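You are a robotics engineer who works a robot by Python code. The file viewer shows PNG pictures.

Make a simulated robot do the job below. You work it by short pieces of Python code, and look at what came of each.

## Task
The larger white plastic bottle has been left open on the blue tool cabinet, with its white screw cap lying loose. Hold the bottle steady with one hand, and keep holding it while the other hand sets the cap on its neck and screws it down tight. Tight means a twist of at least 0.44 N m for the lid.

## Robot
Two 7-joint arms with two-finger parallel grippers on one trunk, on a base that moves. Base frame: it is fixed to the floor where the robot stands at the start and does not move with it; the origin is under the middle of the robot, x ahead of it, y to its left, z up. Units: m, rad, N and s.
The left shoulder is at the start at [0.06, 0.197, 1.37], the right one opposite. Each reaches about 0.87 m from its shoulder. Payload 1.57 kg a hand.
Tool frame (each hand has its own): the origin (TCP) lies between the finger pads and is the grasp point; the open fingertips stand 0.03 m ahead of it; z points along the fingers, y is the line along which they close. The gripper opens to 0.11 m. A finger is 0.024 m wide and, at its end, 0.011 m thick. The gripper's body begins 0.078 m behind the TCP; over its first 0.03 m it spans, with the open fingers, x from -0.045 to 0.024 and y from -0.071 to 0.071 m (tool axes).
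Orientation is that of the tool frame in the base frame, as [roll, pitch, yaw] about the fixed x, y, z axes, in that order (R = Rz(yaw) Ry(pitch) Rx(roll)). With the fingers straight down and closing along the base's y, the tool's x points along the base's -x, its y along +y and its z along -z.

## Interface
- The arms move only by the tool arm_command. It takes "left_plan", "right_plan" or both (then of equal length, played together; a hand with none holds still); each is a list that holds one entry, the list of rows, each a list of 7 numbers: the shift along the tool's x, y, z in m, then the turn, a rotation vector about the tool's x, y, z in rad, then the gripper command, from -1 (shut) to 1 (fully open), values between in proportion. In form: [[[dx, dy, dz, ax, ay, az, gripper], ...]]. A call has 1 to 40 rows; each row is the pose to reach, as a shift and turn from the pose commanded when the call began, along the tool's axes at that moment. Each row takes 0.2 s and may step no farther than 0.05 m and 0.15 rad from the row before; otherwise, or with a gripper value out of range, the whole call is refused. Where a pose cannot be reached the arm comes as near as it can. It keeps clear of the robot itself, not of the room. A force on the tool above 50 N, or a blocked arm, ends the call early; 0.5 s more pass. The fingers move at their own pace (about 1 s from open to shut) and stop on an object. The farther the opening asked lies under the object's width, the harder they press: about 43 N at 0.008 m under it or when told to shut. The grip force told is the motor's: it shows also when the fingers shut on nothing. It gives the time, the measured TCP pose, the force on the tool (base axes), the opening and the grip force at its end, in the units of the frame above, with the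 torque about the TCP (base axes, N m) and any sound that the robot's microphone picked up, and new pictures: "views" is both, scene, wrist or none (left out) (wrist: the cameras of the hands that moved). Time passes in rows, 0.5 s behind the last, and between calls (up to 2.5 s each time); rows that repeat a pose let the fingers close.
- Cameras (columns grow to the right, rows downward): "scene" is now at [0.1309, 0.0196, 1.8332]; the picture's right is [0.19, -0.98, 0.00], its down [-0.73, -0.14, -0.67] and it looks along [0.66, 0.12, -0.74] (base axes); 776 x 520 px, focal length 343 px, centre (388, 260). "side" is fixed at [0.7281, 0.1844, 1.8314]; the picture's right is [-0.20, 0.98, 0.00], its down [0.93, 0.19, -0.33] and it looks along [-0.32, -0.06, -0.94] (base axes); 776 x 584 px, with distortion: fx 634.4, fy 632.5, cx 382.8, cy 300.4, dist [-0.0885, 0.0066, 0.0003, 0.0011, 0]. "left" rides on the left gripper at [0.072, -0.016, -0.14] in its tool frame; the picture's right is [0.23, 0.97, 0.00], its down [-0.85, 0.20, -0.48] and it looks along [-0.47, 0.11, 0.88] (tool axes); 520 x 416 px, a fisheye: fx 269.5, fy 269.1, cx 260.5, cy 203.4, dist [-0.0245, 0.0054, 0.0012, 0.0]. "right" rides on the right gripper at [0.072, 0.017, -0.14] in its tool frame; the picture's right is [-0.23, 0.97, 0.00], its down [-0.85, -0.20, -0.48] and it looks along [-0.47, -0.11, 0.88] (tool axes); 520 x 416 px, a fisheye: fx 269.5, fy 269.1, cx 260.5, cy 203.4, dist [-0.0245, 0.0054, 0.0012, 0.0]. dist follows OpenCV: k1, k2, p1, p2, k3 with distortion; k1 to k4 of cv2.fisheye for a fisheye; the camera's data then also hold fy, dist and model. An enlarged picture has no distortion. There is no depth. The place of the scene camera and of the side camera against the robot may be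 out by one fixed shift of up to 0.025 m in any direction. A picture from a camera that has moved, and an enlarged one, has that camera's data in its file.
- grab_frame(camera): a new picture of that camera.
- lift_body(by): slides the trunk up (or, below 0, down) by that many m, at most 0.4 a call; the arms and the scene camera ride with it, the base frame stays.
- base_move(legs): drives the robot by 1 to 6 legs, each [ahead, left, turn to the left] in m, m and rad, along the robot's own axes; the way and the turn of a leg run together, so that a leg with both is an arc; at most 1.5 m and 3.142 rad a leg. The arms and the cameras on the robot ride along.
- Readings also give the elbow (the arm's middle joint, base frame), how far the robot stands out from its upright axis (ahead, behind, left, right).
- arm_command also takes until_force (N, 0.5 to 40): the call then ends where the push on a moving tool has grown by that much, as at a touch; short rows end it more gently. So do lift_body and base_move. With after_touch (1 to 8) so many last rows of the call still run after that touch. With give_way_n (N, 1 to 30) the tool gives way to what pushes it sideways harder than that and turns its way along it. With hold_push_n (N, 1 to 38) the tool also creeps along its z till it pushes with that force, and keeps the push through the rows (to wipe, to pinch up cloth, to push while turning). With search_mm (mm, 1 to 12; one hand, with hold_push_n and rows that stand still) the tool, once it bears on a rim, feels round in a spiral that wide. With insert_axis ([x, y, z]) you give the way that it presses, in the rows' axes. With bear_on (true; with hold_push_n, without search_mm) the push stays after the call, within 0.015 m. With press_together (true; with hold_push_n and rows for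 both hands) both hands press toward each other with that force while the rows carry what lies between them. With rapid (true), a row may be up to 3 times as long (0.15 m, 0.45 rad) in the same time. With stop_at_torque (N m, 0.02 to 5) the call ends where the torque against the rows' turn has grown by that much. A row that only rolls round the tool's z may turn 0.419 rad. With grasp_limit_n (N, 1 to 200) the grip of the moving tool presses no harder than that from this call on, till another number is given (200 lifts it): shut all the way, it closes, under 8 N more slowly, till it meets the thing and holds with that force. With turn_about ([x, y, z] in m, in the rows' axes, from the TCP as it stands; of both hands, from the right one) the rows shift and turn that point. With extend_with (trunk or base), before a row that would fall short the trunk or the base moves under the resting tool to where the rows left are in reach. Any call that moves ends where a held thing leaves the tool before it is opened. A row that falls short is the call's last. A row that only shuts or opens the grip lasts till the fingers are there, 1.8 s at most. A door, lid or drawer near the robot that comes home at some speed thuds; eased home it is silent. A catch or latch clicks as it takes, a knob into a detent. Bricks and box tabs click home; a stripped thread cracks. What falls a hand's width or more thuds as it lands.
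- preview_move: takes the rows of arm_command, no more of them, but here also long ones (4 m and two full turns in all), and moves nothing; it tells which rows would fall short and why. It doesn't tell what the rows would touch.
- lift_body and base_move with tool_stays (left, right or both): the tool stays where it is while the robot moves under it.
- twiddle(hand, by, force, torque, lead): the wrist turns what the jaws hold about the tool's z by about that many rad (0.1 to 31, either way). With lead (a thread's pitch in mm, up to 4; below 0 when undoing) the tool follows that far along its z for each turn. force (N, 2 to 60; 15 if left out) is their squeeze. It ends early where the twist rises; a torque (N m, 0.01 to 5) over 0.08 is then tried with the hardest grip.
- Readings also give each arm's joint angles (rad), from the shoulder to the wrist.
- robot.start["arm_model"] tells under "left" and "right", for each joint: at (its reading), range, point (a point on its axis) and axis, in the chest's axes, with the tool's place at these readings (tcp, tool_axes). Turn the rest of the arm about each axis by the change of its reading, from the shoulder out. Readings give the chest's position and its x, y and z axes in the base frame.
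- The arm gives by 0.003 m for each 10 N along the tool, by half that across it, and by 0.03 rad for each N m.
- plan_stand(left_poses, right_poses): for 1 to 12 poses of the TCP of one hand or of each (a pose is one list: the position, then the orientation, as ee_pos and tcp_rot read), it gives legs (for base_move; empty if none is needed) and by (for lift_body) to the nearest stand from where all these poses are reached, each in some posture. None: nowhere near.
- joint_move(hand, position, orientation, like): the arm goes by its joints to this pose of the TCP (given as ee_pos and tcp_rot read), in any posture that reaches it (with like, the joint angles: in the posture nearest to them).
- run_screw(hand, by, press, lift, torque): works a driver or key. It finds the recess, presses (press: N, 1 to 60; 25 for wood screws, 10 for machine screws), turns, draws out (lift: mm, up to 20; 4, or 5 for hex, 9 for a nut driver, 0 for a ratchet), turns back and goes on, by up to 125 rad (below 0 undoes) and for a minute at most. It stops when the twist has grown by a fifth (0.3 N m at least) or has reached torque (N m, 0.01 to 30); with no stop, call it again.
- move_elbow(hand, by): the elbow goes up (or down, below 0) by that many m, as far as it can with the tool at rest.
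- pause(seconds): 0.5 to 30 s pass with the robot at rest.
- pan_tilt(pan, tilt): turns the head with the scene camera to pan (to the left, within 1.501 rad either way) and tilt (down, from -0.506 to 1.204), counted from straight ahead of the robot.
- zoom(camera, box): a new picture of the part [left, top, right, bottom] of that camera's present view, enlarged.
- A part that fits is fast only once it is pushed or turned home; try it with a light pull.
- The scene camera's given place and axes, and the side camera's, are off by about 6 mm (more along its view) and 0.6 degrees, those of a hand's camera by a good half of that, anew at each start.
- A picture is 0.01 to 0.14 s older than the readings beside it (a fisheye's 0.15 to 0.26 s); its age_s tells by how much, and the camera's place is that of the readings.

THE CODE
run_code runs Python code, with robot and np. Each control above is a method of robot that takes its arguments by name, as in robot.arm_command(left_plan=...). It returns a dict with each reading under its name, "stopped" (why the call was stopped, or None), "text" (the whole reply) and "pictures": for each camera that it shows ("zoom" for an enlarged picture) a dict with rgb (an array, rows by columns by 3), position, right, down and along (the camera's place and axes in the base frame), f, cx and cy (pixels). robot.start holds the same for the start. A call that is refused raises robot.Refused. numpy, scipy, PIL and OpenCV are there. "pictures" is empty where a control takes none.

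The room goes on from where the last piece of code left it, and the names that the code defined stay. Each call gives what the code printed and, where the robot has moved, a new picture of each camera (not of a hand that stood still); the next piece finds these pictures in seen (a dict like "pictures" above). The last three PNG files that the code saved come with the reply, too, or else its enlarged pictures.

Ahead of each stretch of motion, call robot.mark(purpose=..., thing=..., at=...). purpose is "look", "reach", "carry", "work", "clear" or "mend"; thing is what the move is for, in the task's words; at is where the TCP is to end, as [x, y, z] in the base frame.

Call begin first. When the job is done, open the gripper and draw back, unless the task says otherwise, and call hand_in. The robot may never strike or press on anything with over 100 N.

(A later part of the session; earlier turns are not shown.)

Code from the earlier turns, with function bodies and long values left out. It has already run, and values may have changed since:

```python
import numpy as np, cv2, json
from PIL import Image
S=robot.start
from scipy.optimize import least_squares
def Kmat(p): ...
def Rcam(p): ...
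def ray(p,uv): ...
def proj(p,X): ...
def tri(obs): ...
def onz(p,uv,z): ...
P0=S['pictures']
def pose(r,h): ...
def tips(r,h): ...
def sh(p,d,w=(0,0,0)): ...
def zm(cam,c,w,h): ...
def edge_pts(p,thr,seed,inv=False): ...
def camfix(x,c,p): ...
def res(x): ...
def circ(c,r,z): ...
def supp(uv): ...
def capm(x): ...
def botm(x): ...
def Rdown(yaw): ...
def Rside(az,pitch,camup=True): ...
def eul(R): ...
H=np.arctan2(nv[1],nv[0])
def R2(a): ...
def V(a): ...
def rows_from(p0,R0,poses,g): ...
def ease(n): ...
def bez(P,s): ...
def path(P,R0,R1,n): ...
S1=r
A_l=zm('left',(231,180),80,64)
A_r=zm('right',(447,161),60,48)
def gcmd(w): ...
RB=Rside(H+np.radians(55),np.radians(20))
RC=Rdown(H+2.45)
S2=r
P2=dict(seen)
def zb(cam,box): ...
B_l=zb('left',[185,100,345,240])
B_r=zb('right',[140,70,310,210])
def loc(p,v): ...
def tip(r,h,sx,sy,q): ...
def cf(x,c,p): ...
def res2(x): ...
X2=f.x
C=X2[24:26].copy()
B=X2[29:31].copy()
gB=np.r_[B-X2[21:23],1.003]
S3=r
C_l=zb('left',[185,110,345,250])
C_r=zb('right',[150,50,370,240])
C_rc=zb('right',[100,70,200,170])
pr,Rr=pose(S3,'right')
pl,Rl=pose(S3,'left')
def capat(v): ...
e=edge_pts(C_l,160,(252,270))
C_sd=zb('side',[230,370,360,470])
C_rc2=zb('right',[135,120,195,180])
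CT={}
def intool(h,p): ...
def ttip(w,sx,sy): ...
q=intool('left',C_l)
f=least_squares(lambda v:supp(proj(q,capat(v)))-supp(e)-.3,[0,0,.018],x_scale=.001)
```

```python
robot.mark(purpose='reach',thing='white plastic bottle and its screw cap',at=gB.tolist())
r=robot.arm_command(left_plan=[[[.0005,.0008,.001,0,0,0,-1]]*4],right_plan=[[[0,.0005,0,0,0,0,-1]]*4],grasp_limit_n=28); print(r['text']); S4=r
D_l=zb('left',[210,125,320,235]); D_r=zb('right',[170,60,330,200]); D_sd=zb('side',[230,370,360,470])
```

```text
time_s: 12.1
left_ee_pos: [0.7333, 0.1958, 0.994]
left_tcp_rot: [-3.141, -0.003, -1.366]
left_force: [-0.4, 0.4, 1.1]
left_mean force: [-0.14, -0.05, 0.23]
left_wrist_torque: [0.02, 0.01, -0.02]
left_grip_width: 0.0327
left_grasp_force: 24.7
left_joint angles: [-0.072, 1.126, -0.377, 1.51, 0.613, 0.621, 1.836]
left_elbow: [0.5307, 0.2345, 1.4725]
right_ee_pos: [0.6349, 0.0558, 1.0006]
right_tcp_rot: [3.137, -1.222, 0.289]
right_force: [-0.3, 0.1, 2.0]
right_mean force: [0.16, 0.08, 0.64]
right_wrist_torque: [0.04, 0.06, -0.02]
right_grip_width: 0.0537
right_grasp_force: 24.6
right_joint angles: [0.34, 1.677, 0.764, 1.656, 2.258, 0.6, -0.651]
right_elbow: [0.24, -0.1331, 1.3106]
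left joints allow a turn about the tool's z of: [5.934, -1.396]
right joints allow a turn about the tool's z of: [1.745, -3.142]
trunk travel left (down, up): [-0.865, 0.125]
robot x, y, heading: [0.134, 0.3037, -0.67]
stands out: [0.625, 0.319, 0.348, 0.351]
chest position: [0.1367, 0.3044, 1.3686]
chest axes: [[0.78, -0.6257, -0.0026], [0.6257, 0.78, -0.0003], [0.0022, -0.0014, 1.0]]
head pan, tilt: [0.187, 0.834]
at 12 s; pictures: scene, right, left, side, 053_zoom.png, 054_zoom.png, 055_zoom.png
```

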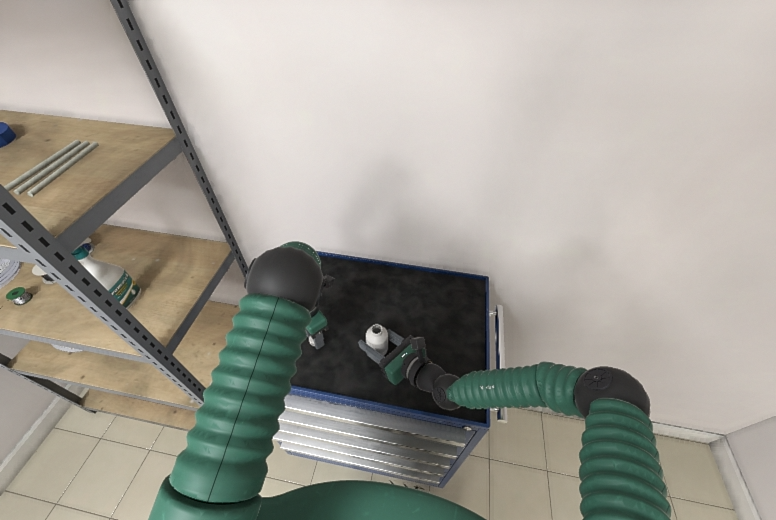

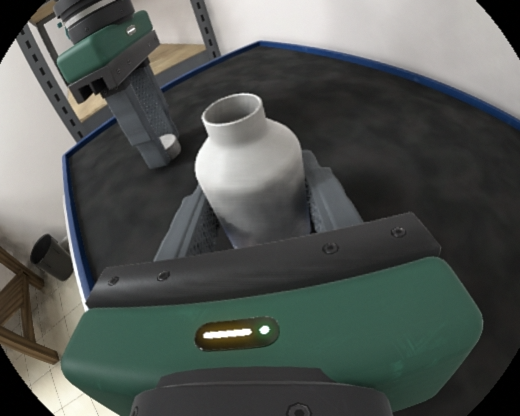

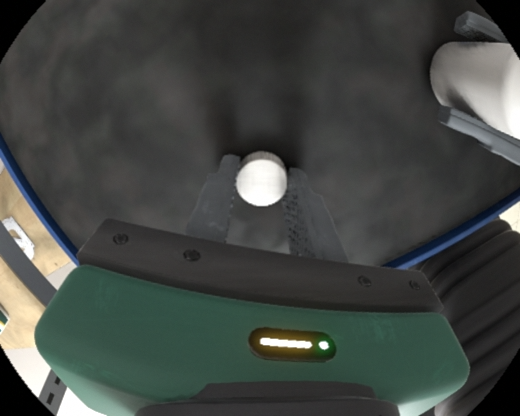

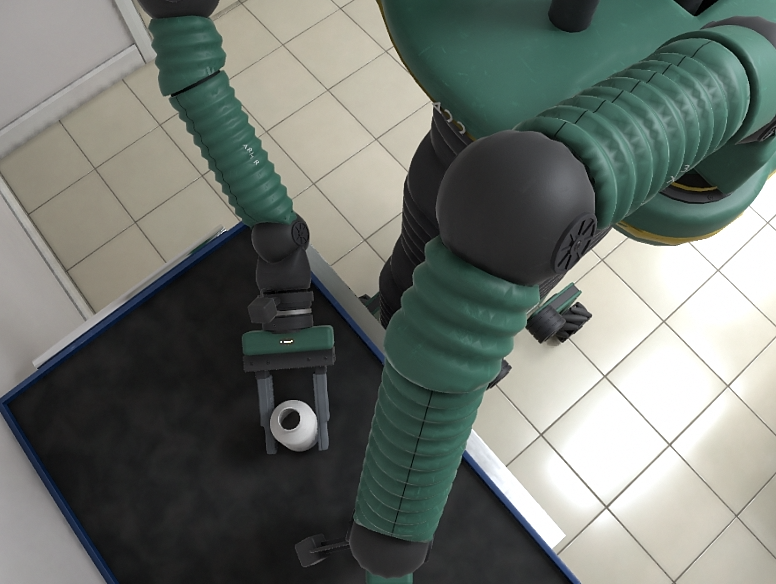

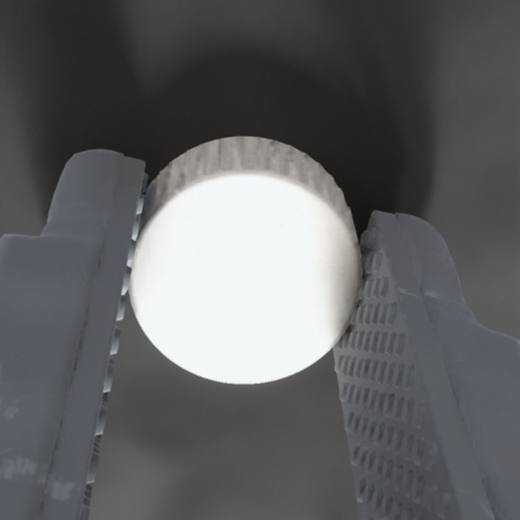

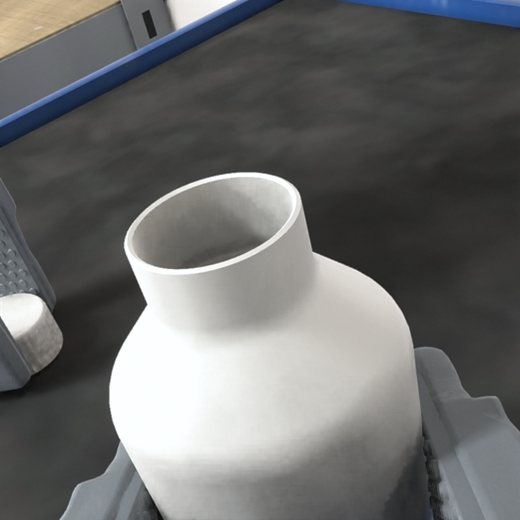

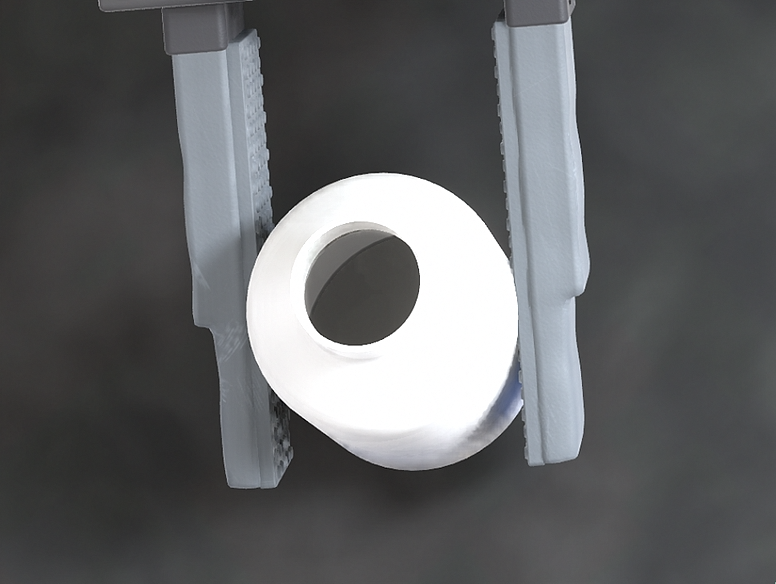

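```python
B2=B+np.array([-.0008,.0008])
pl=np.array([.7341,.1958,.9933]); Rl=RC
RC2=Rdown(H+2.75); hov=np.r_[B2,1.107]
pp=path([pl,pl+[0,0,.13],np.r_[B2,1.17],hov],Rl,RC2,14)
for p,_ in pp: print(round(np.linalg.norm(p[:2]-B2),3),round(p[2]-.034,3),end=' | ')
lp=rows_from(pl,Rl,pp,-1)
t=robot.preview_move(left_plan=lp)['text']; print(t)
if 'every row' in t:
    robot.mark(purpose='carry',thing='white screw cap',at=hov.tolist())
    r=robot.arm_command(left_plan=lp); print(r['text']); S5=r
    E_l=zb('left',[205,110,325,230]); E_r=zb('right',[165,25,305,165])
```

```text
0.17 0.976 | 0.166 0.995 | 0.158 1.017 | 0.146 1.039 | 0.129 1.059 | 0.108 1.076 | 0.085 1.089 | 0.063 1.097 | 0.042 1.101 | 0.025 1.1 | 0.013 1.095 | 0.005 1.089 | 0.001 1.081 | 0.0 1.073 | every row is in reach
time_s: 15.3
left_ee_pos: [0.6346, 0.0565, 1.1077]
left_tcp_rot: [3.14, 0.002, -1.068]
left_force: [0.7, 0.1, -0.6]
left_wrist_torque: [0.01, -0.01, 0.01]
left_grip_width: 0.0327
left_grasp_force: 25.0
left_joint angles: [-0.518, 0.902, -0.522, 1.559, 0.559, 0.833, 2.529]
left_elbow: [0.4195, 0.1842, 1.5391]
right_ee_pos: [0.6372, 0.0547, 1.0029]
right_tcp_rot: [3.139, -1.22, 0.288]
right_force: [-0.2, -0.2, 3.6]
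right_wrist_torque: [-0.01, 0.04, -0.01]
right_grip_width: 0.0538
right_grasp_force: 24.2
right_joint angles: [0.34, 1.679, 0.766, 1.655, 2.257, 0.599, -0.649]
right_elbow: [0.24, -0.1331, 1.3106]
left joints allow a turn about the tool's z of: [6.283, 0.0]
trunk travel left (down, up): [-0.865, 0.125]
robot x, y, heading: [0.1339, 0.3037, -0.67]
stands out: [0.641, 0.319, 0.308, 0.352]
chest position: [0.136, 0.3041, 1.3701]
chest axes: [[0.78, -0.6257, -0.0025], [0.6257, 0.78, 0.0004], [0.0017, -0.0019, 1.0]]
head pan, tilt: [0.187, 0.834]
at 15 s; pictures: scene, left, side, 059_zoom.png, 060_zoom.png
```

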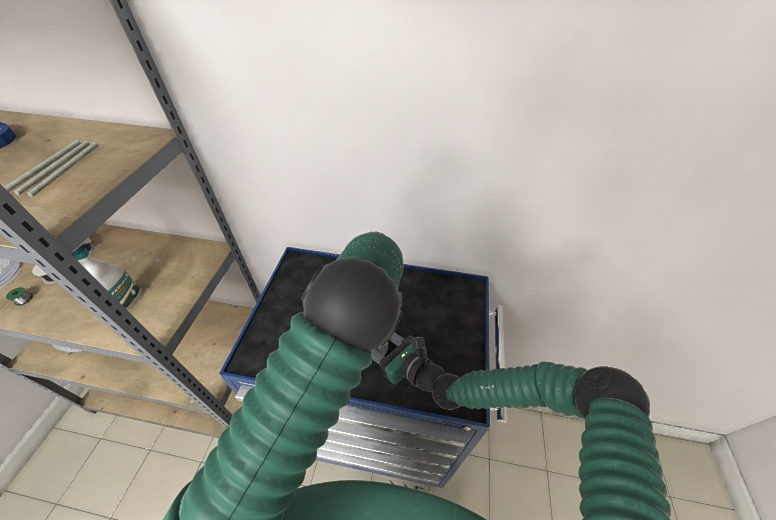

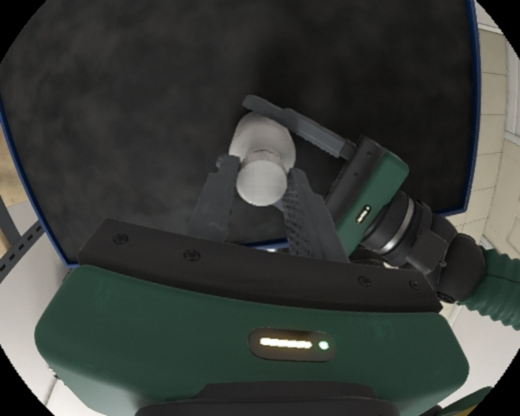

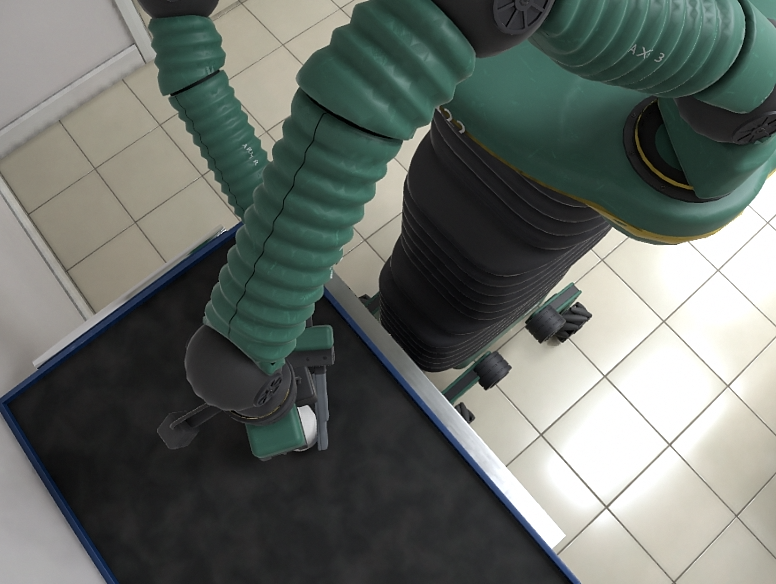

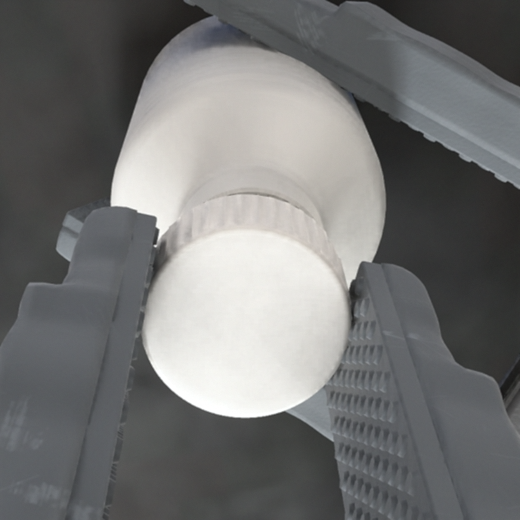

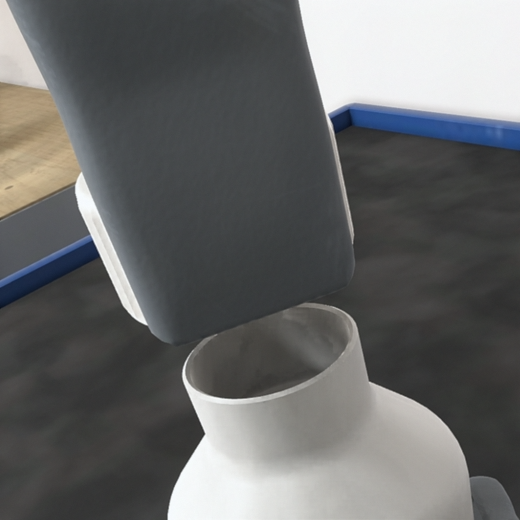

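```python
def inworld(h,p,pos,R):
    q=dict(p); q['position']=pos+R@CT[h]['position']
    for k in('right','down','along'): q[k]=R@CT[h][k]
    return q
pl5=np.array([.635,.0566,1.1075]); pr5=np.array([.6362,.0556,1.002])
qr=inworld('right',E_r,pr5+X2[21:24],RB); ql=inworld('left',E_l,pl5,RC2)
def cross(p,row,x0,x1):
    g=p['rgb'][row-1:row+2,:,:].astype(float).mean((0,2)); d=np.abs(np.diff(g))[x0:x1]; i=d.argmax(); a,b=max(i-2,0),min(i+3,len(d))
    return (x0+.5+(np.arange(a,b)*d[a:b]).sum()/d[a:b].sum(),row)
def az(q,uv): d=ray(q,uv); return np.arctan2(d[...,1],d[...,0])
def cyl(q,L,Rr_,rad):
    a,b=az(q,L),az(q,Rr_); print('  ',np.round(L,1).tolist(),np.round(Rr_,1).tolist(),a,b); a,b=a.mean(),b.mean(); d=rad/np.sin(abs(a-b)/2); m=(a+b)/2
    return q['position'][:2]+d*np.array([np.cos(m),np.sin(m)]),m,d
cr=cyl(qr,[cross(E_r,230,80,96),cross(E_r,260,92,110),cross(E_r,290,105,123)],[cross(E_r,170,339,350),cross(E_r,200,345,356),cross(E_r,220,350,360)],.0169)
nr=cyl(qr,[cross(E_r,400,180,200),cross(E_r,420,190,210)],[cross(E_r,345,352,372),cross(E_r,370,358,378)],.0141)
print(cr,nr,'lateral',(nr[1]-cr[1])*nr[2])
bl=cyl(ql,[cross(E_l,110,120,145),cross(E_l,140,112,135)],[cross(E_l,125,357,378),cross(E_l,145,366,386)],.0278)
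print(bl)
e=edge_pts(D_l,140,(245,270)); q=intool('left',D_l)
f=least_squares(lambda v:supp(proj(q,capat(v)))-supp(e)-.3,[0,0,.018],x_scale=.001,loss='soft_l1'); print('cap top in tool',f.x,f.fun.std()); capT=f.x
cw=pl5+RC2@capT; print('cap world',cw,'az from left cam',np.arctan2(*(cw-ql['position'])[1::-1]))
for i,q in enumerate((ql,qr)):
    im=np.ascontiguousarray(q['rgb']).copy()
    for u in proj(q,np.r_[capat([cw[0],cw[1],cw[2]-.0149]),botm(np.r_[B2,X2[31:]])])[::4]:
        if abs(u).max()<2000: cv2.circle(im,tuple(int(round(a)) for a in u),1,(255,0,0),-1)
    Image.fromarray(im).save(f'o{i}.png')
```

```text
[[88.3, 230.0], [101.8, 260.0], [115.6, 290.0]] [[341.1, 170.0], [347.1, 200.0], [351.3, 220.0]] [0.5902 0.5905 0.5904] [0.2822 0.2823 0.2821]
   [[190.5, 400.0], [199.1, 420.0]] [[360.6, 345.0], [366.2, 370.0]] [0.5589 0.5589] [0.3044 0.3043]
(array([0.6351, 0.0548]), np.float64(0.4362808067106866), np.float64(0.11012615772016866)) (array([0.6362, 0.0548]), np.float64(0.4316359915196418), np.float64(0.1110606983461478)) lateral -0.000515856418806227
   [[133.5, 110.0], [123.6, 140.0]] [[364.6, 125.0], [372.9, 145.0]] [1.92   1.9221] [2.7242 2.7253]
(array([0.6358, 0.0546]), np.float64(2.322914264783558), np.float64(0.0710789574434347))
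cap top in tool [-0.0004 -0.0002  0.0209] 3.234359620732089
cap world [0.635  0.0571 1.0866] az from left cam 2.3089344964407768
at 15 s; pictures: o0.png, o1.png
```

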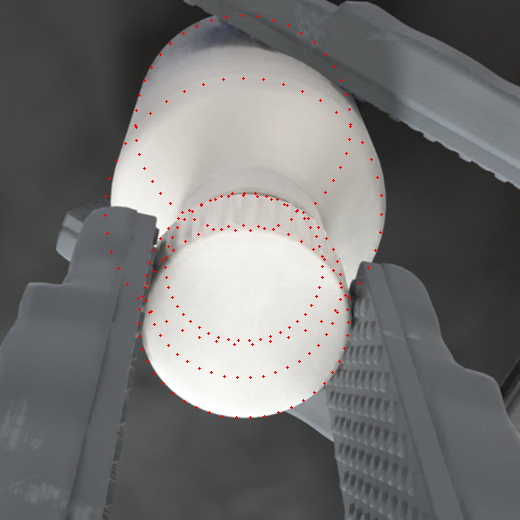

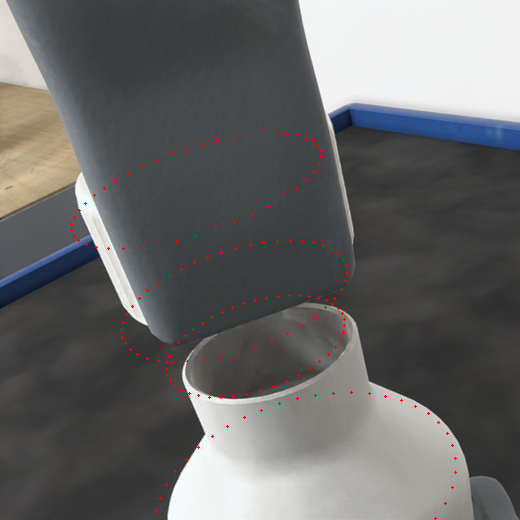

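```python
zs_=[.004,.007]+list(np.arange(.009,.0251,.002))
rows=[[.0005,.0005,float(z),0,0,0,-1] for z in zs_]
robot.mark(purpose='carry',thing='white screw cap',at=[float(B2[0]),float(B2[1]),1.088])
r=robot.arm_command(left_plan=[rows],until_force=4); print(r['text']); S6=r
G_l=zb('left',[205,110,325,230]); G_r=zb('right',[165,25,305,165])
```

```text
time_s: 17.0
left_ee_pos: [0.6328, 0.0539, 1.0961]
left_tcp_rot: [3.141, 0.003, -1.069]
left_force: [-0.5, 0.2, 1.1]
left_wrist_torque: [-0.01, -0.01, -0.02]
left_grip_width: 0.0327
left_grasp_force: 24.8
left_joint angles: [-0.513, 0.927, -0.511, 1.552, 0.567, 0.815, 2.525]
left_elbow: [0.4204, 0.1823, 1.5315]
right_ee_pos: [0.6372, 0.0547, 1.0029]
right_tcp_rot: [3.137, -1.22, 0.289]
right_force: [0.8, 0.2, 1.9]
right_wrist_torque: [0.01, 0.03, 0.0]
right_grip_width: 0.0538
right_grasp_force: 24.6
right_joint angles: [0.34, 1.679, 0.766, 1.653, 2.258, 0.599, -0.649]
right_elbow: [0.24, -0.1331, 1.3106]
left joints allow a turn about the tool's z of: [6.283, 0.0]
trunk travel left (down, up): [-0.865, 0.125]
robot x, y, heading: [0.1339, 0.3037, -0.67]
stands out: [0.642, 0.319, 0.308, 0.352]
chest position: [0.1358, 0.3042, 1.3701]
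chest axes: [[0.78, -0.6257, -0.0024], [0.6257, 0.78, 0.0005], [0.0016, -0.0018, 1.0]]
head pan, tilt: [0.187, 0.834]
stopped in row 6 (left hand): the force on the tool changed by as much as was asked; the commanded pose now lies on the row's line, as far along as the tool got
at 17 s; pictures: scene, left, side, 063_zoom.png, 064_zoom.png
```

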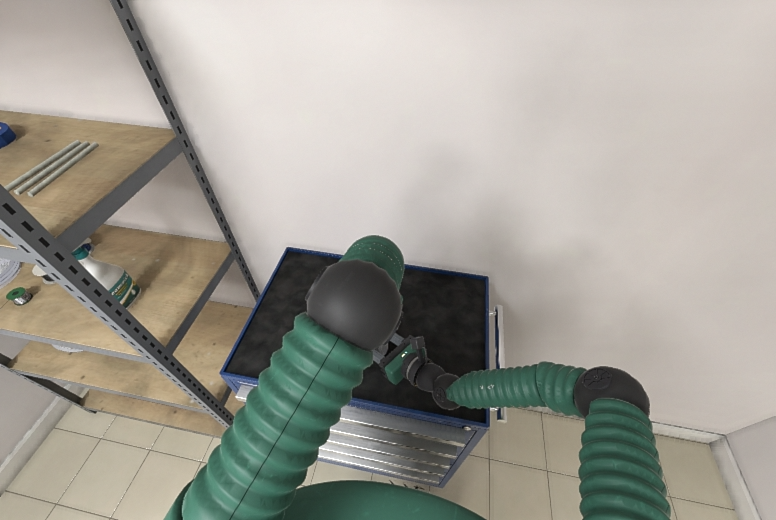

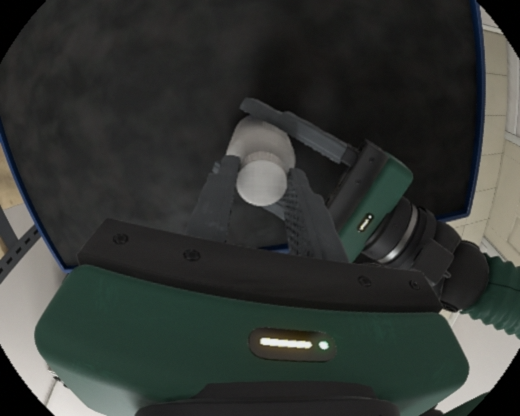

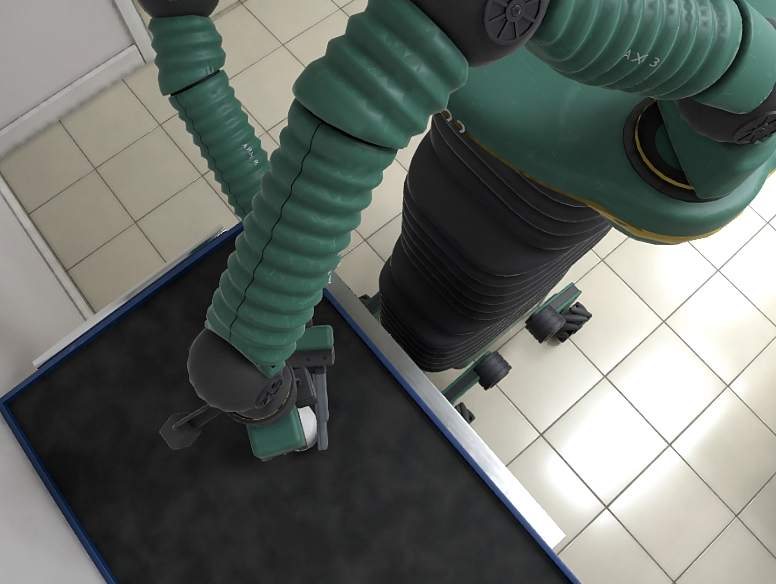

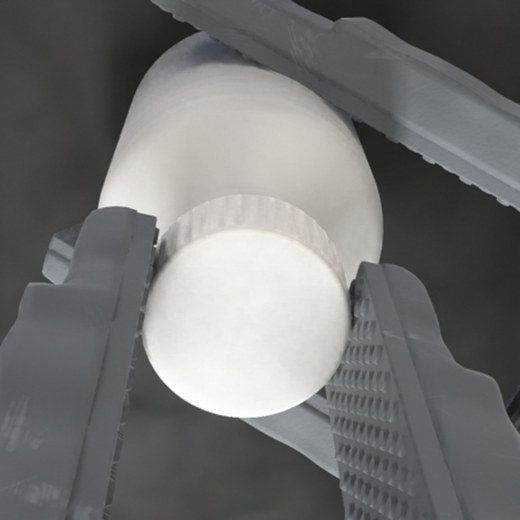

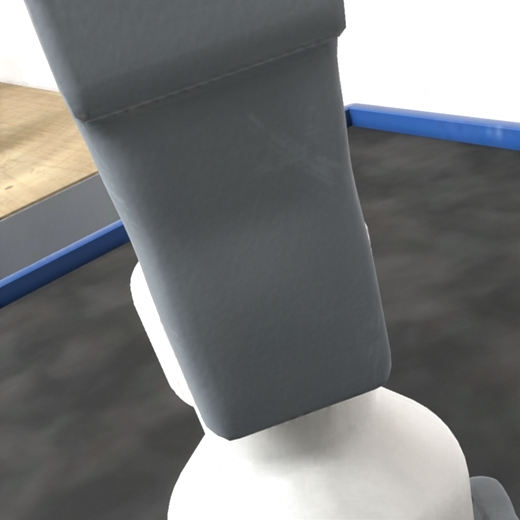

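```python
qr=inworld('right',G_r,pr5+X2[21:24],RB); pl6=pl5+RC2@[.0005,.0005,.0125]; ql=inworld('left',G_l,pl6,RC2)
print('cap left az',az(qr,[cross(G_r,320,132,145),cross(G_r,350,146,158),cross(G_r,370,156,168)]),'right',az(qr,(370,245)))
print('neck left az',az(qr,cross(G_r,420,193,202)))
bl=cyl(ql,[cross(G_l,125,112,138),cross(G_l,155,102,128)],[cross(G_l,145,350,378),cross(G_l,165,360,386)],.0278); cw=pl6+RC2@capT
print(bl,'cap az',np.arctan2(*(cw-ql['position'])[1::-1]))
# neck rim height from the earlier picture, cap height from both
qe=inworld('right',E_r,pr5+X2[21:24],RB)
def fitz(q,c,rad,uvs,z0):
    f=least_squares(lambda z:[np.linalg.norm(proj(q,np.c_[c[0]+rad*np.cos(t_),c[1]+rad*np.sin(t_),np.full_like(t_,z[0])])-u,axis=1).min() for u in uvs],[z0],x_scale=.001,diff_step=1e-4); return f.x,f.fun
t_=np.linspace(0,2*np.pi,3000)
print('neck top',fitz(qe,nr[0],.0141,[(240,404),(290,393),(325,305),(183,372)],1.064))
print('cap top before',fitz(qe,cr[0],.0169,[(81,173)],1.088),'bottom',fitz(qe,cr[0],.0169,[(146,325)],1.074))
print('cap top now',fitz(qr,cr[0]+[-.0002,-.0007],.0169,[(138,261)],1.076),'bottom',fitz(qr,cr[0]+[-.0002,-.0007],.0169,[(195,408)],1.062))
G_r2=zb('right',[185,80,255,140]); G_r3=zb('right',[235,60,295,130])
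```

```text
cap left az [0.5774 0.5776 0.5776] right 0.26509980001353467
neck left az 0.5591623190402248
   [[123.3, 125.0], [112.9, 155.0]] [[361.1, 145.0], [368.7, 165.0]] [1.9049 1.9066] [2.6918 2.6927]
(array([0.6359, 0.0562]), np.float64(2.2989949979557647), np.float64(0.0725525864488931)) cap az 2.3089344964407768
neck top (array([1.062]), array([0.2975, 0.5683, 0.2592, 0.927 ]))
cap top before (array([1.0906]), array([0.0263])) bottom (array([1.0759]), array([0.0505]))
cap top now (array([1.0774]), array([0.0131])) bottom (array([1.0637]), array([0.0535]))
at 17 s; pictures: 066_zoom.png, 067_zoom.png
```

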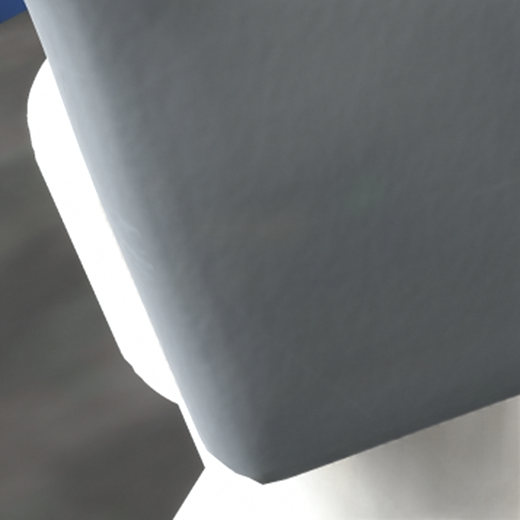

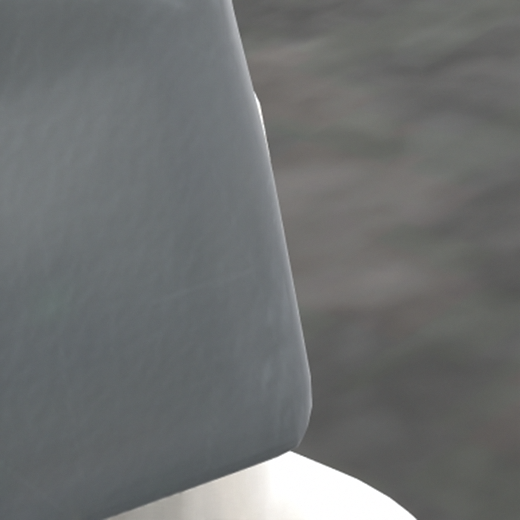

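```python
rows=[[-.0011,-.0006,float(z),0,0,0,-1] for z in (-.0003,.0005,.002,.004,.006,.008,.010,.012,.014)]
robot.mark(purpose='carry',thing='white screw cap',at=[float(B2[0]),float(B2[1]),1.088])
r=robot.arm_command(left_plan=[rows],until_force=4); print(r['text']); S7=r
G_l=zb('left',[205,110,325,230]); G_r=zb('right',[165,25,305,165])
```

```text
time_s: 19.3
left_ee_pos: [0.6337, 0.0561, 1.0876]
left_tcp_rot: [3.139, 0.001, -1.069]
left_force: [0.4, -0.9, 1.2]
left_wrist_torque: [-0.08, 0.04, 0.02]
left_grip_width: 0.0327
left_grasp_force: 25.3
left_joint angles: [-0.504, 0.942, -0.501, 1.555, 0.578, 0.794, 2.515]
left_elbow: [0.4217, 0.1794, 1.5286]
right_ee_pos: [0.6372, 0.055, 1.0029]
right_tcp_rot: [3.136, -1.22, 0.289]
right_force: [-0.2, 1.7, 2.0]
right_wrist_torque: [-0.07, -0.01, -0.03]
right_grip_width: 0.0538
right_grasp_force: 24.2
right_joint angles: [0.339, 1.679, 0.766, 1.653, 2.257, 0.599, -0.649]
right_elbow: [0.24, -0.1331, 1.3106]
left joints allow a turn about the tool's z of: [6.283, 0.0]
trunk travel left (down, up): [-0.865, 0.125]
robot x, y, heading: [0.1339, 0.3037, -0.67]
stands out: [0.64, 0.319, 0.308, 0.352]
chest position: [0.1358, 0.3043, 1.3701]
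chest axes: [[0.78, -0.6257, -0.0023], [0.6257, 0.78, 0.0005], [0.0015, -0.0018, 1.0]]
head pan, tilt: [0.187, 0.834]
stopped in row 9 (left hand): the force on the tool changed by as much as was asked; the commanded pose now lies on the row's line, as far along as the tool got
at 19 s; pictures: scene, left, side, 069_zoom.png, 070_zoom.png
```

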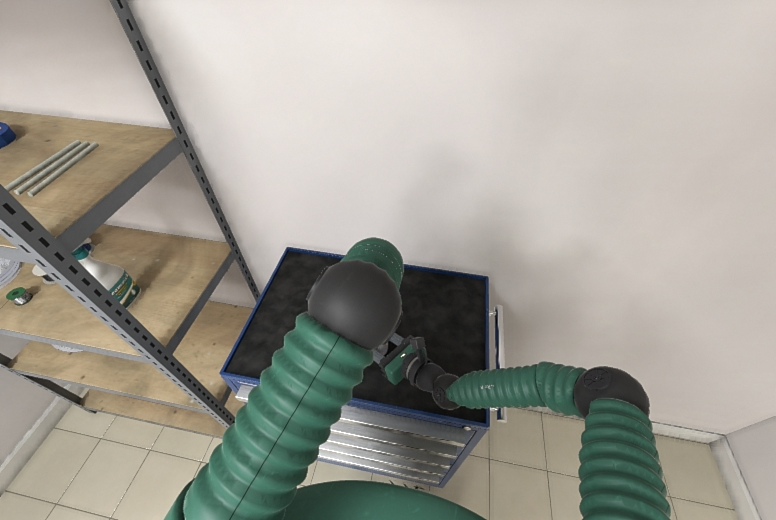

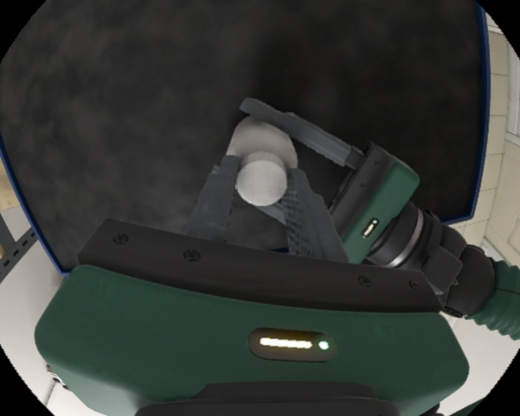

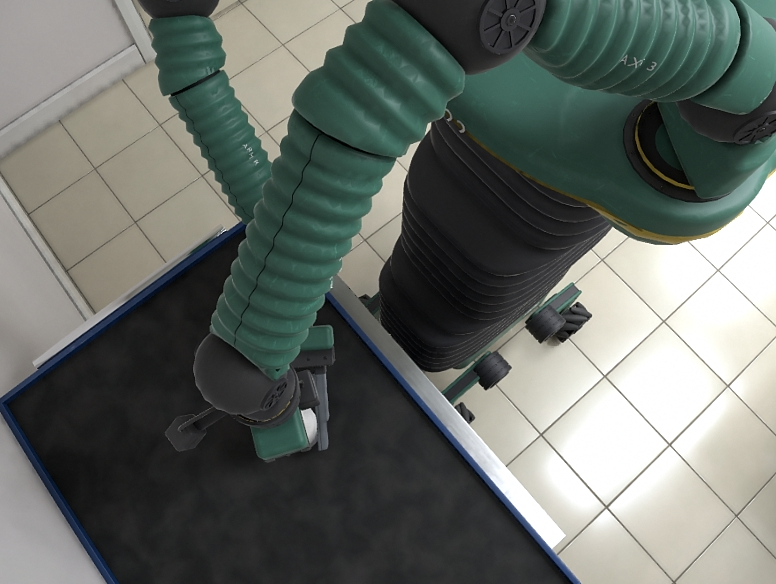

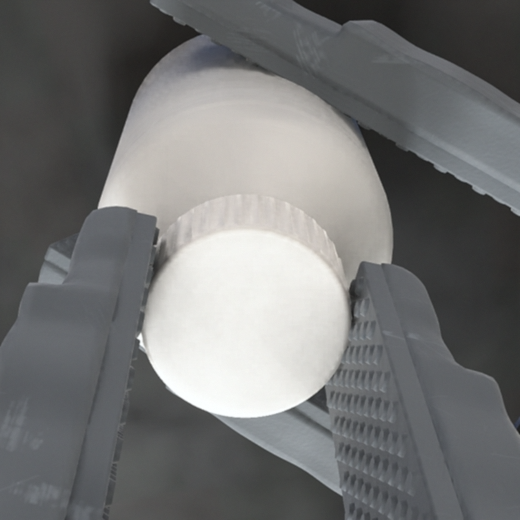

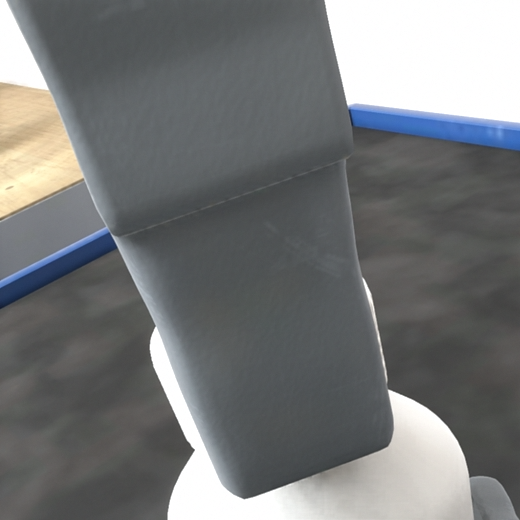

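```python
a=np.cumsum([.08,.15]+[.2]*25)
rows=[[0,0,0,0,0,float(x),-1] for x in a]
t=robot.preview_move(left_plan=[rows])['text']; print(t,a[-1])
if 'every row' in t:
    robot.mark(purpose='work',thing='white screw cap',at=[float(B2[0]),float(B2[1]),1.084])
    r=robot.arm_command(left_plan=[rows],hold_push_n=6,stop_at_torque=0.2); print(r['text']); S8=r
    H_l=zb('left',[205,110,325,230]); H_r=zb('right',[165,25,305,165])
```

```text
every row is in reach 5.230000000000002
time_s: 24.7
left_ee_pos: [0.6352, 0.0563, 1.085]
left_tcp_rot: [3.138, 0.002, 0.819]
left_force: [1.1, 1.7, 1.6]
left_wrist_torque: [0.07, -0.07, -0.42]
left_grip_width: 0.0327
left_grasp_force: 24.6
left_joint angles: [0.162, 0.939, 0.469, 1.555, -0.548, 0.777, -1.108]
left_elbow: [0.5292, 0.2764, 1.5283]
right_ee_pos: [0.6375, 0.055, 1.0028]
right_tcp_rot: [-3.14, -1.221, 0.288]
right_force: [-0.7, -0.7, 1.3]
right_wrist_torque: [0.08, -0.03, 0.39]
right_grip_width: 0.0535
right_grasp_force: 24.0
right_joint angles: [0.342, 1.681, 0.768, 1.651, 2.244, 0.592, -0.642]
right_elbow: [0.2396, -0.1309, 1.3104]
left joints allow a turn about the tool's z of: [2.269, -4.363]
trunk travel left (down, up): [-0.865, 0.125]
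robot x, y, heading: [0.1339, 0.3037, -0.67]
stands out: [0.605, 0.319, 0.308, 0.353]
chest position: [0.1363, 0.3044, 1.37]
chest axes: [[0.7801, -0.6257, -0.0026], [0.6257, 0.7801, 0.0002], [0.0019, -0.0018, 1.0]]
head pan, tilt: [0.187, 0.834]
stopped in row 25 (left hand): the torque grew by the amount asked; the commanded pose is now the measured one
at 25 s; pictures: scene, left, side, 074_zoom.png, 075_zoom.png
```

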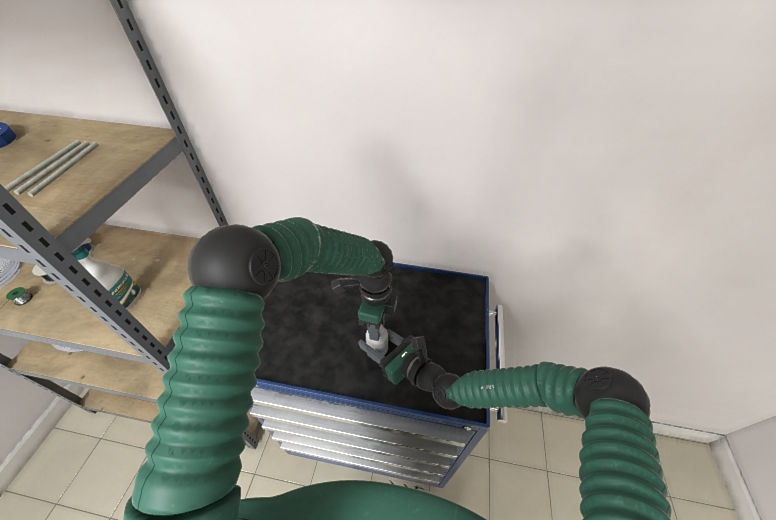

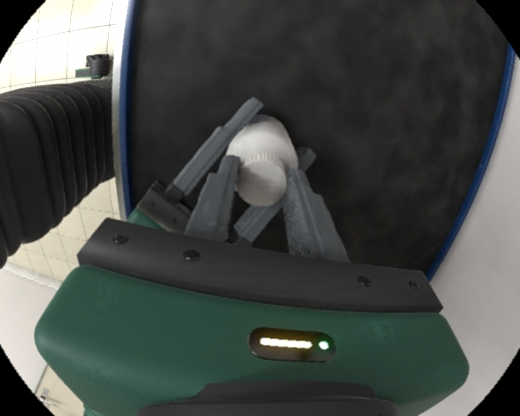

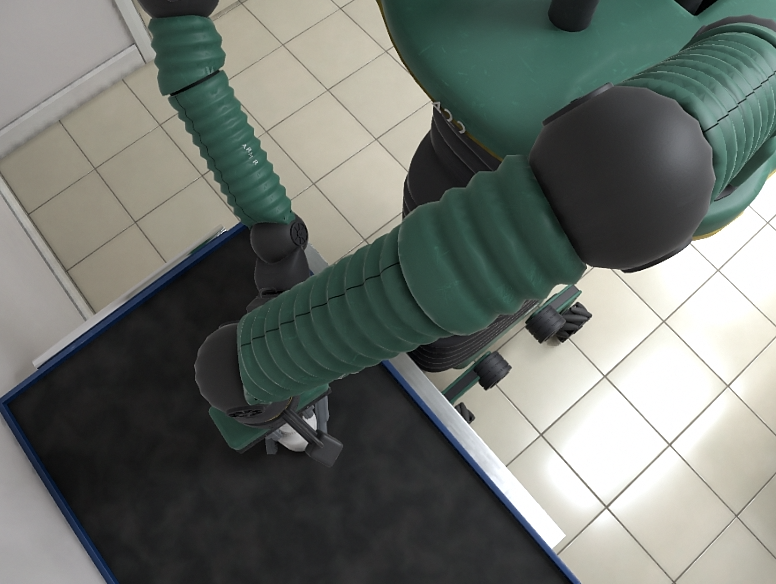

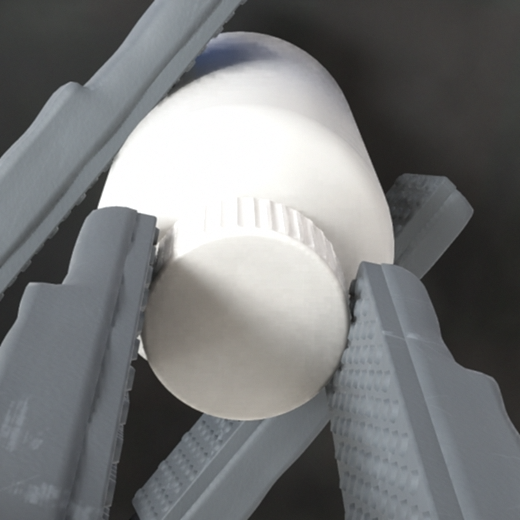

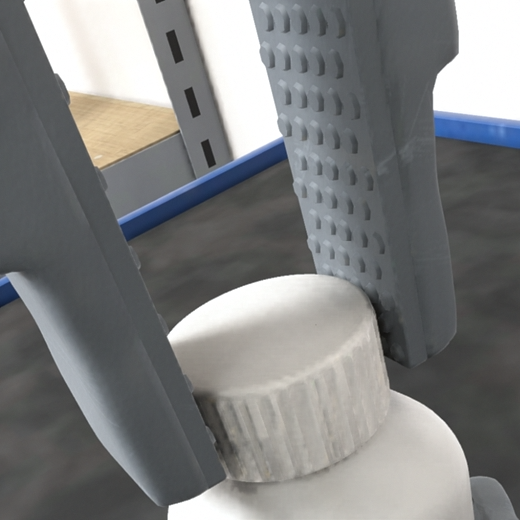

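```python
qr=inworld('right',H_r,pr5+X2[21:24],RB)
top=[(200,306),(240,285),(300,274),(345,280),(372,303),(170,331)]
def rim(v):
    c=np.c_[.0166*np.cos(t_),.0166*np.sin(t_),0*t_]; return c+v[:3]
f=least_squares(lambda v:[np.linalg.norm(proj(qr,rim(v))-u,axis=1).min() for u in top],[*nr[0],1.065],x_scale=.001,diff_step=1e-4); print(f.x,f.fun,'neck',nr[0],1.062)
im=np.ascontiguousarray(H_r['rgb']).copy()
for u in proj(qr,capat([*f.x[:2],f.x[2]-.0149]))[::3]: cv2.circle(im,tuple(int(round(a)) for a in u),1,(255,0,0),-1)
Image.fromarray(im).save('o0.png')
```

```text
[0.6337 0.0537 1.0667] [0.0696 1.9469 0.0577 1.5794 0.6667 0.6072] neck [0.6362 0.0548] 1.062
at 25 s; pictures: o0.png
```

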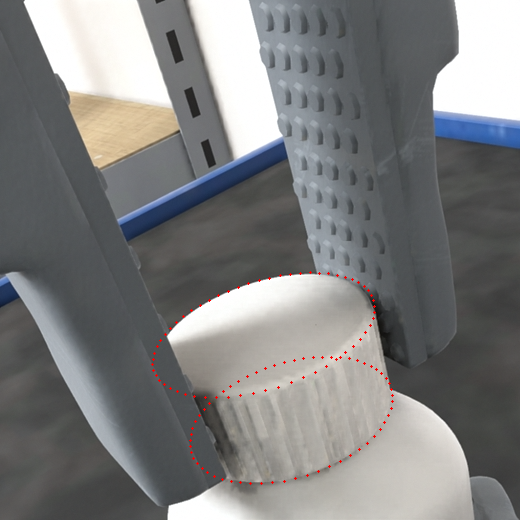

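```python
rows=[[0,0,0,0,0,float(x),-1] for x in np.arange(1,21)*0.015]
robot.mark(purpose='work',thing='white screw cap',at=[float(B2[0]),float(B2[1]),1.085])
r=robot.arm_command(left_plan=[rows],stop_at_torque=0.18,grasp_limit_n=43); print(r['text']); S9=r
I_l=zb('left',[205,110,325,230]); I_r=zb('right',[165,25,305,165])
```

```text
time_s: 26.1
left_ee_pos: [0.6356, 0.0561, 1.085]
left_tcp_rot: [3.14, 0.001, 0.793]
left_force: [0.3, 1.1, 1.3]
left_wrist_torque: [-0.01, -0.04, 0.01]
left_grip_width: 0.0322
left_grasp_force: 41.9
left_joint angles: [0.164, 0.942, 0.475, 1.55, -0.553, 0.782, -1.133]
left_elbow: [0.5281, 0.2742, 1.5249]
right_ee_pos: [0.636, 0.0555, 1.0027]
right_tcp_rot: [-3.138, -1.221, 0.264]
right_force: [-0.5, -0.2, 2.0]
right_wrist_torque: [0.02, -0.01, -0.01]
right_grip_width: 0.0535
right_grasp_force: 24.1
right_joint angles: [0.335, 1.677, 0.763, 1.66, 2.288, 0.616, -0.667]
right_elbow: [0.2404, -0.1276, 1.3142]
left joints allow a turn about the tool's z of: [2.094, -4.363]
trunk travel left (down, up): [-0.865, 0.125]
robot x, y, heading: [0.134, 0.3037, -0.67]
stands out: [0.606, 0.319, 0.308, 0.349]
chest position: [0.1364, 0.3046, 1.3701]
chest axes: [[0.7801, -0.6257, -0.0025], [0.6257, 0.7801, 0.0], [0.002, -0.0016, 1.0]]
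head pan, tilt: [0.187, 0.834]
stopped in row 5 (left hand): the torque grew by the amount asked; the commanded pose is now the measured one
at 26 s; pictures: scene, side, 078_zoom.png, 079_zoom.png
```

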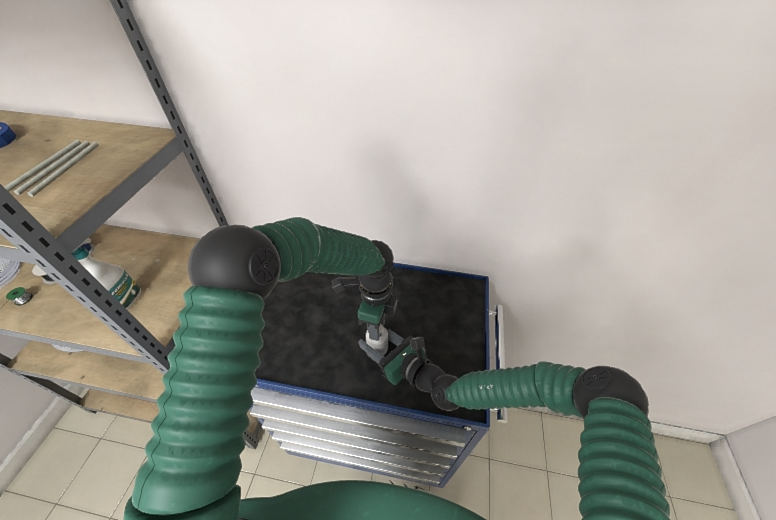

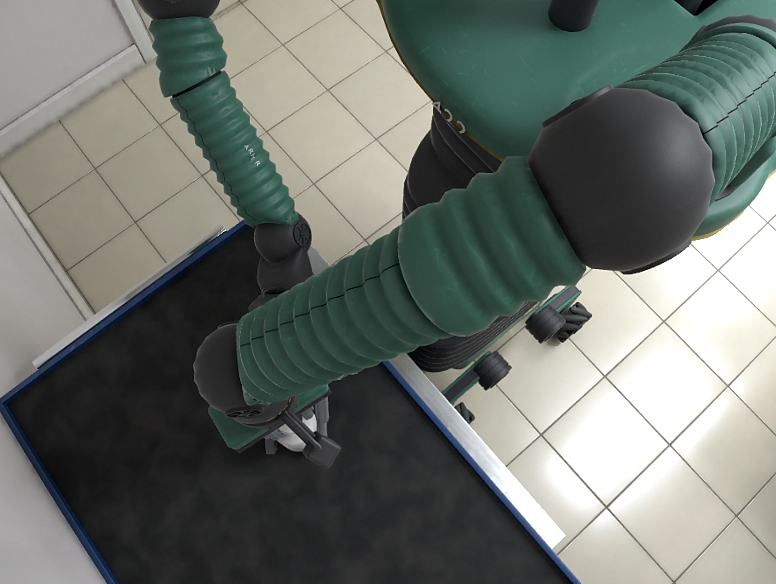

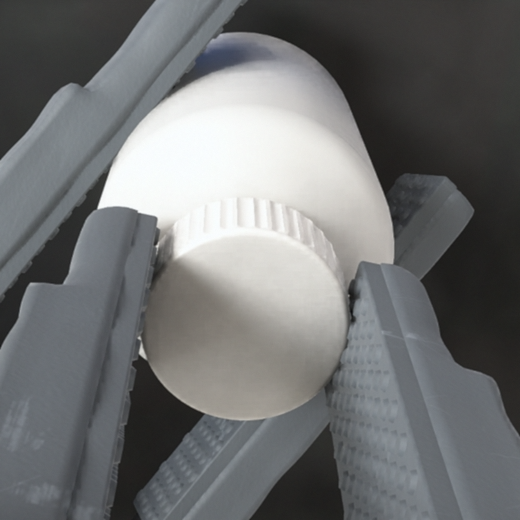

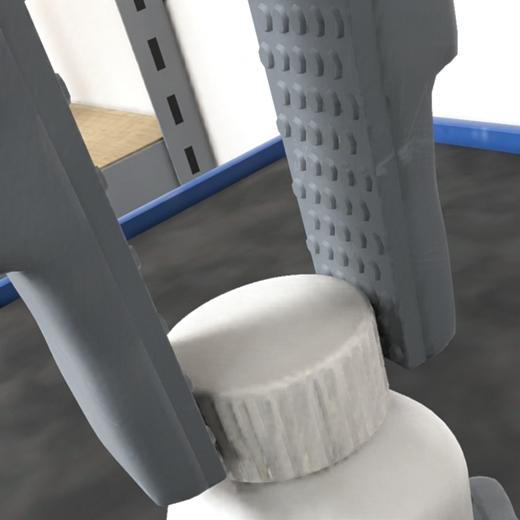

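```python
rows=[[0,0,0,0,0,float(x),-1] for x in np.arange(1,41)*0.007]
robot.mark(purpose='work',thing='white screw cap',at=[float(B2[0]),float(B2[1]),1.085])
r=robot.arm_command(left_plan=[rows],stop_at_torque=0.56); print(r['text']); S10=r
J_l=zb('left',[205,110,325,230]); J_r=zb('right',[165,25,305,165])
```

```text
time_s: 31.9
left_ee_pos: [0.6355, 0.0551, 1.0849]
left_tcp_rot: [3.139, 0.005, 0.676]
left_force: [0.1, -0.6, 1.4]
left_wrist_torque: [0.0, 0.01, 0.21]
left_grip_width: 0.0322
left_grasp_force: 41.6
left_joint angles: [0.183, 0.949, 0.501, 1.55, -0.576, 0.789, -1.237]
left_elbow: [0.534, 0.2782, 1.5272]
right_ee_pos: [0.6369, 0.0546, 1.0024]
right_tcp_rot: [3.141, -1.216, 0.246]
right_force: [1.2, 0.1, 0.9]
right_wrist_torque: [0.01, 0.0, -0.18]
right_grip_width: 0.0535
right_grasp_force: 23.6
right_joint angles: [0.325, 1.67, 0.757, 1.672, 2.342, 0.644, -0.696]
right_elbow: [0.2431, -0.1297, 1.3119]
left joints allow a turn about the tool's z of: [2.094, -4.538]
trunk travel left (down, up): [-0.865, 0.125]
robot x, y, heading: [0.1339, 0.3037, -0.67]
stands out: [0.609, 0.319, 0.308, 0.346]
chest position: [0.1374, 0.3033, 1.3699]
chest axes: [[0.78, -0.6257, -0.0027], [0.6257, 0.78, -0.0001], [0.0022, -0.0016, 1.0]]
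head pan, tilt: [0.187, 0.834]
stopped in row 19 (left hand): the torque grew by the amount asked; the commanded pose is now the measured one
at 32 s; pictures: scene, left, side, 082_zoom.png, 083_zoom.png
```

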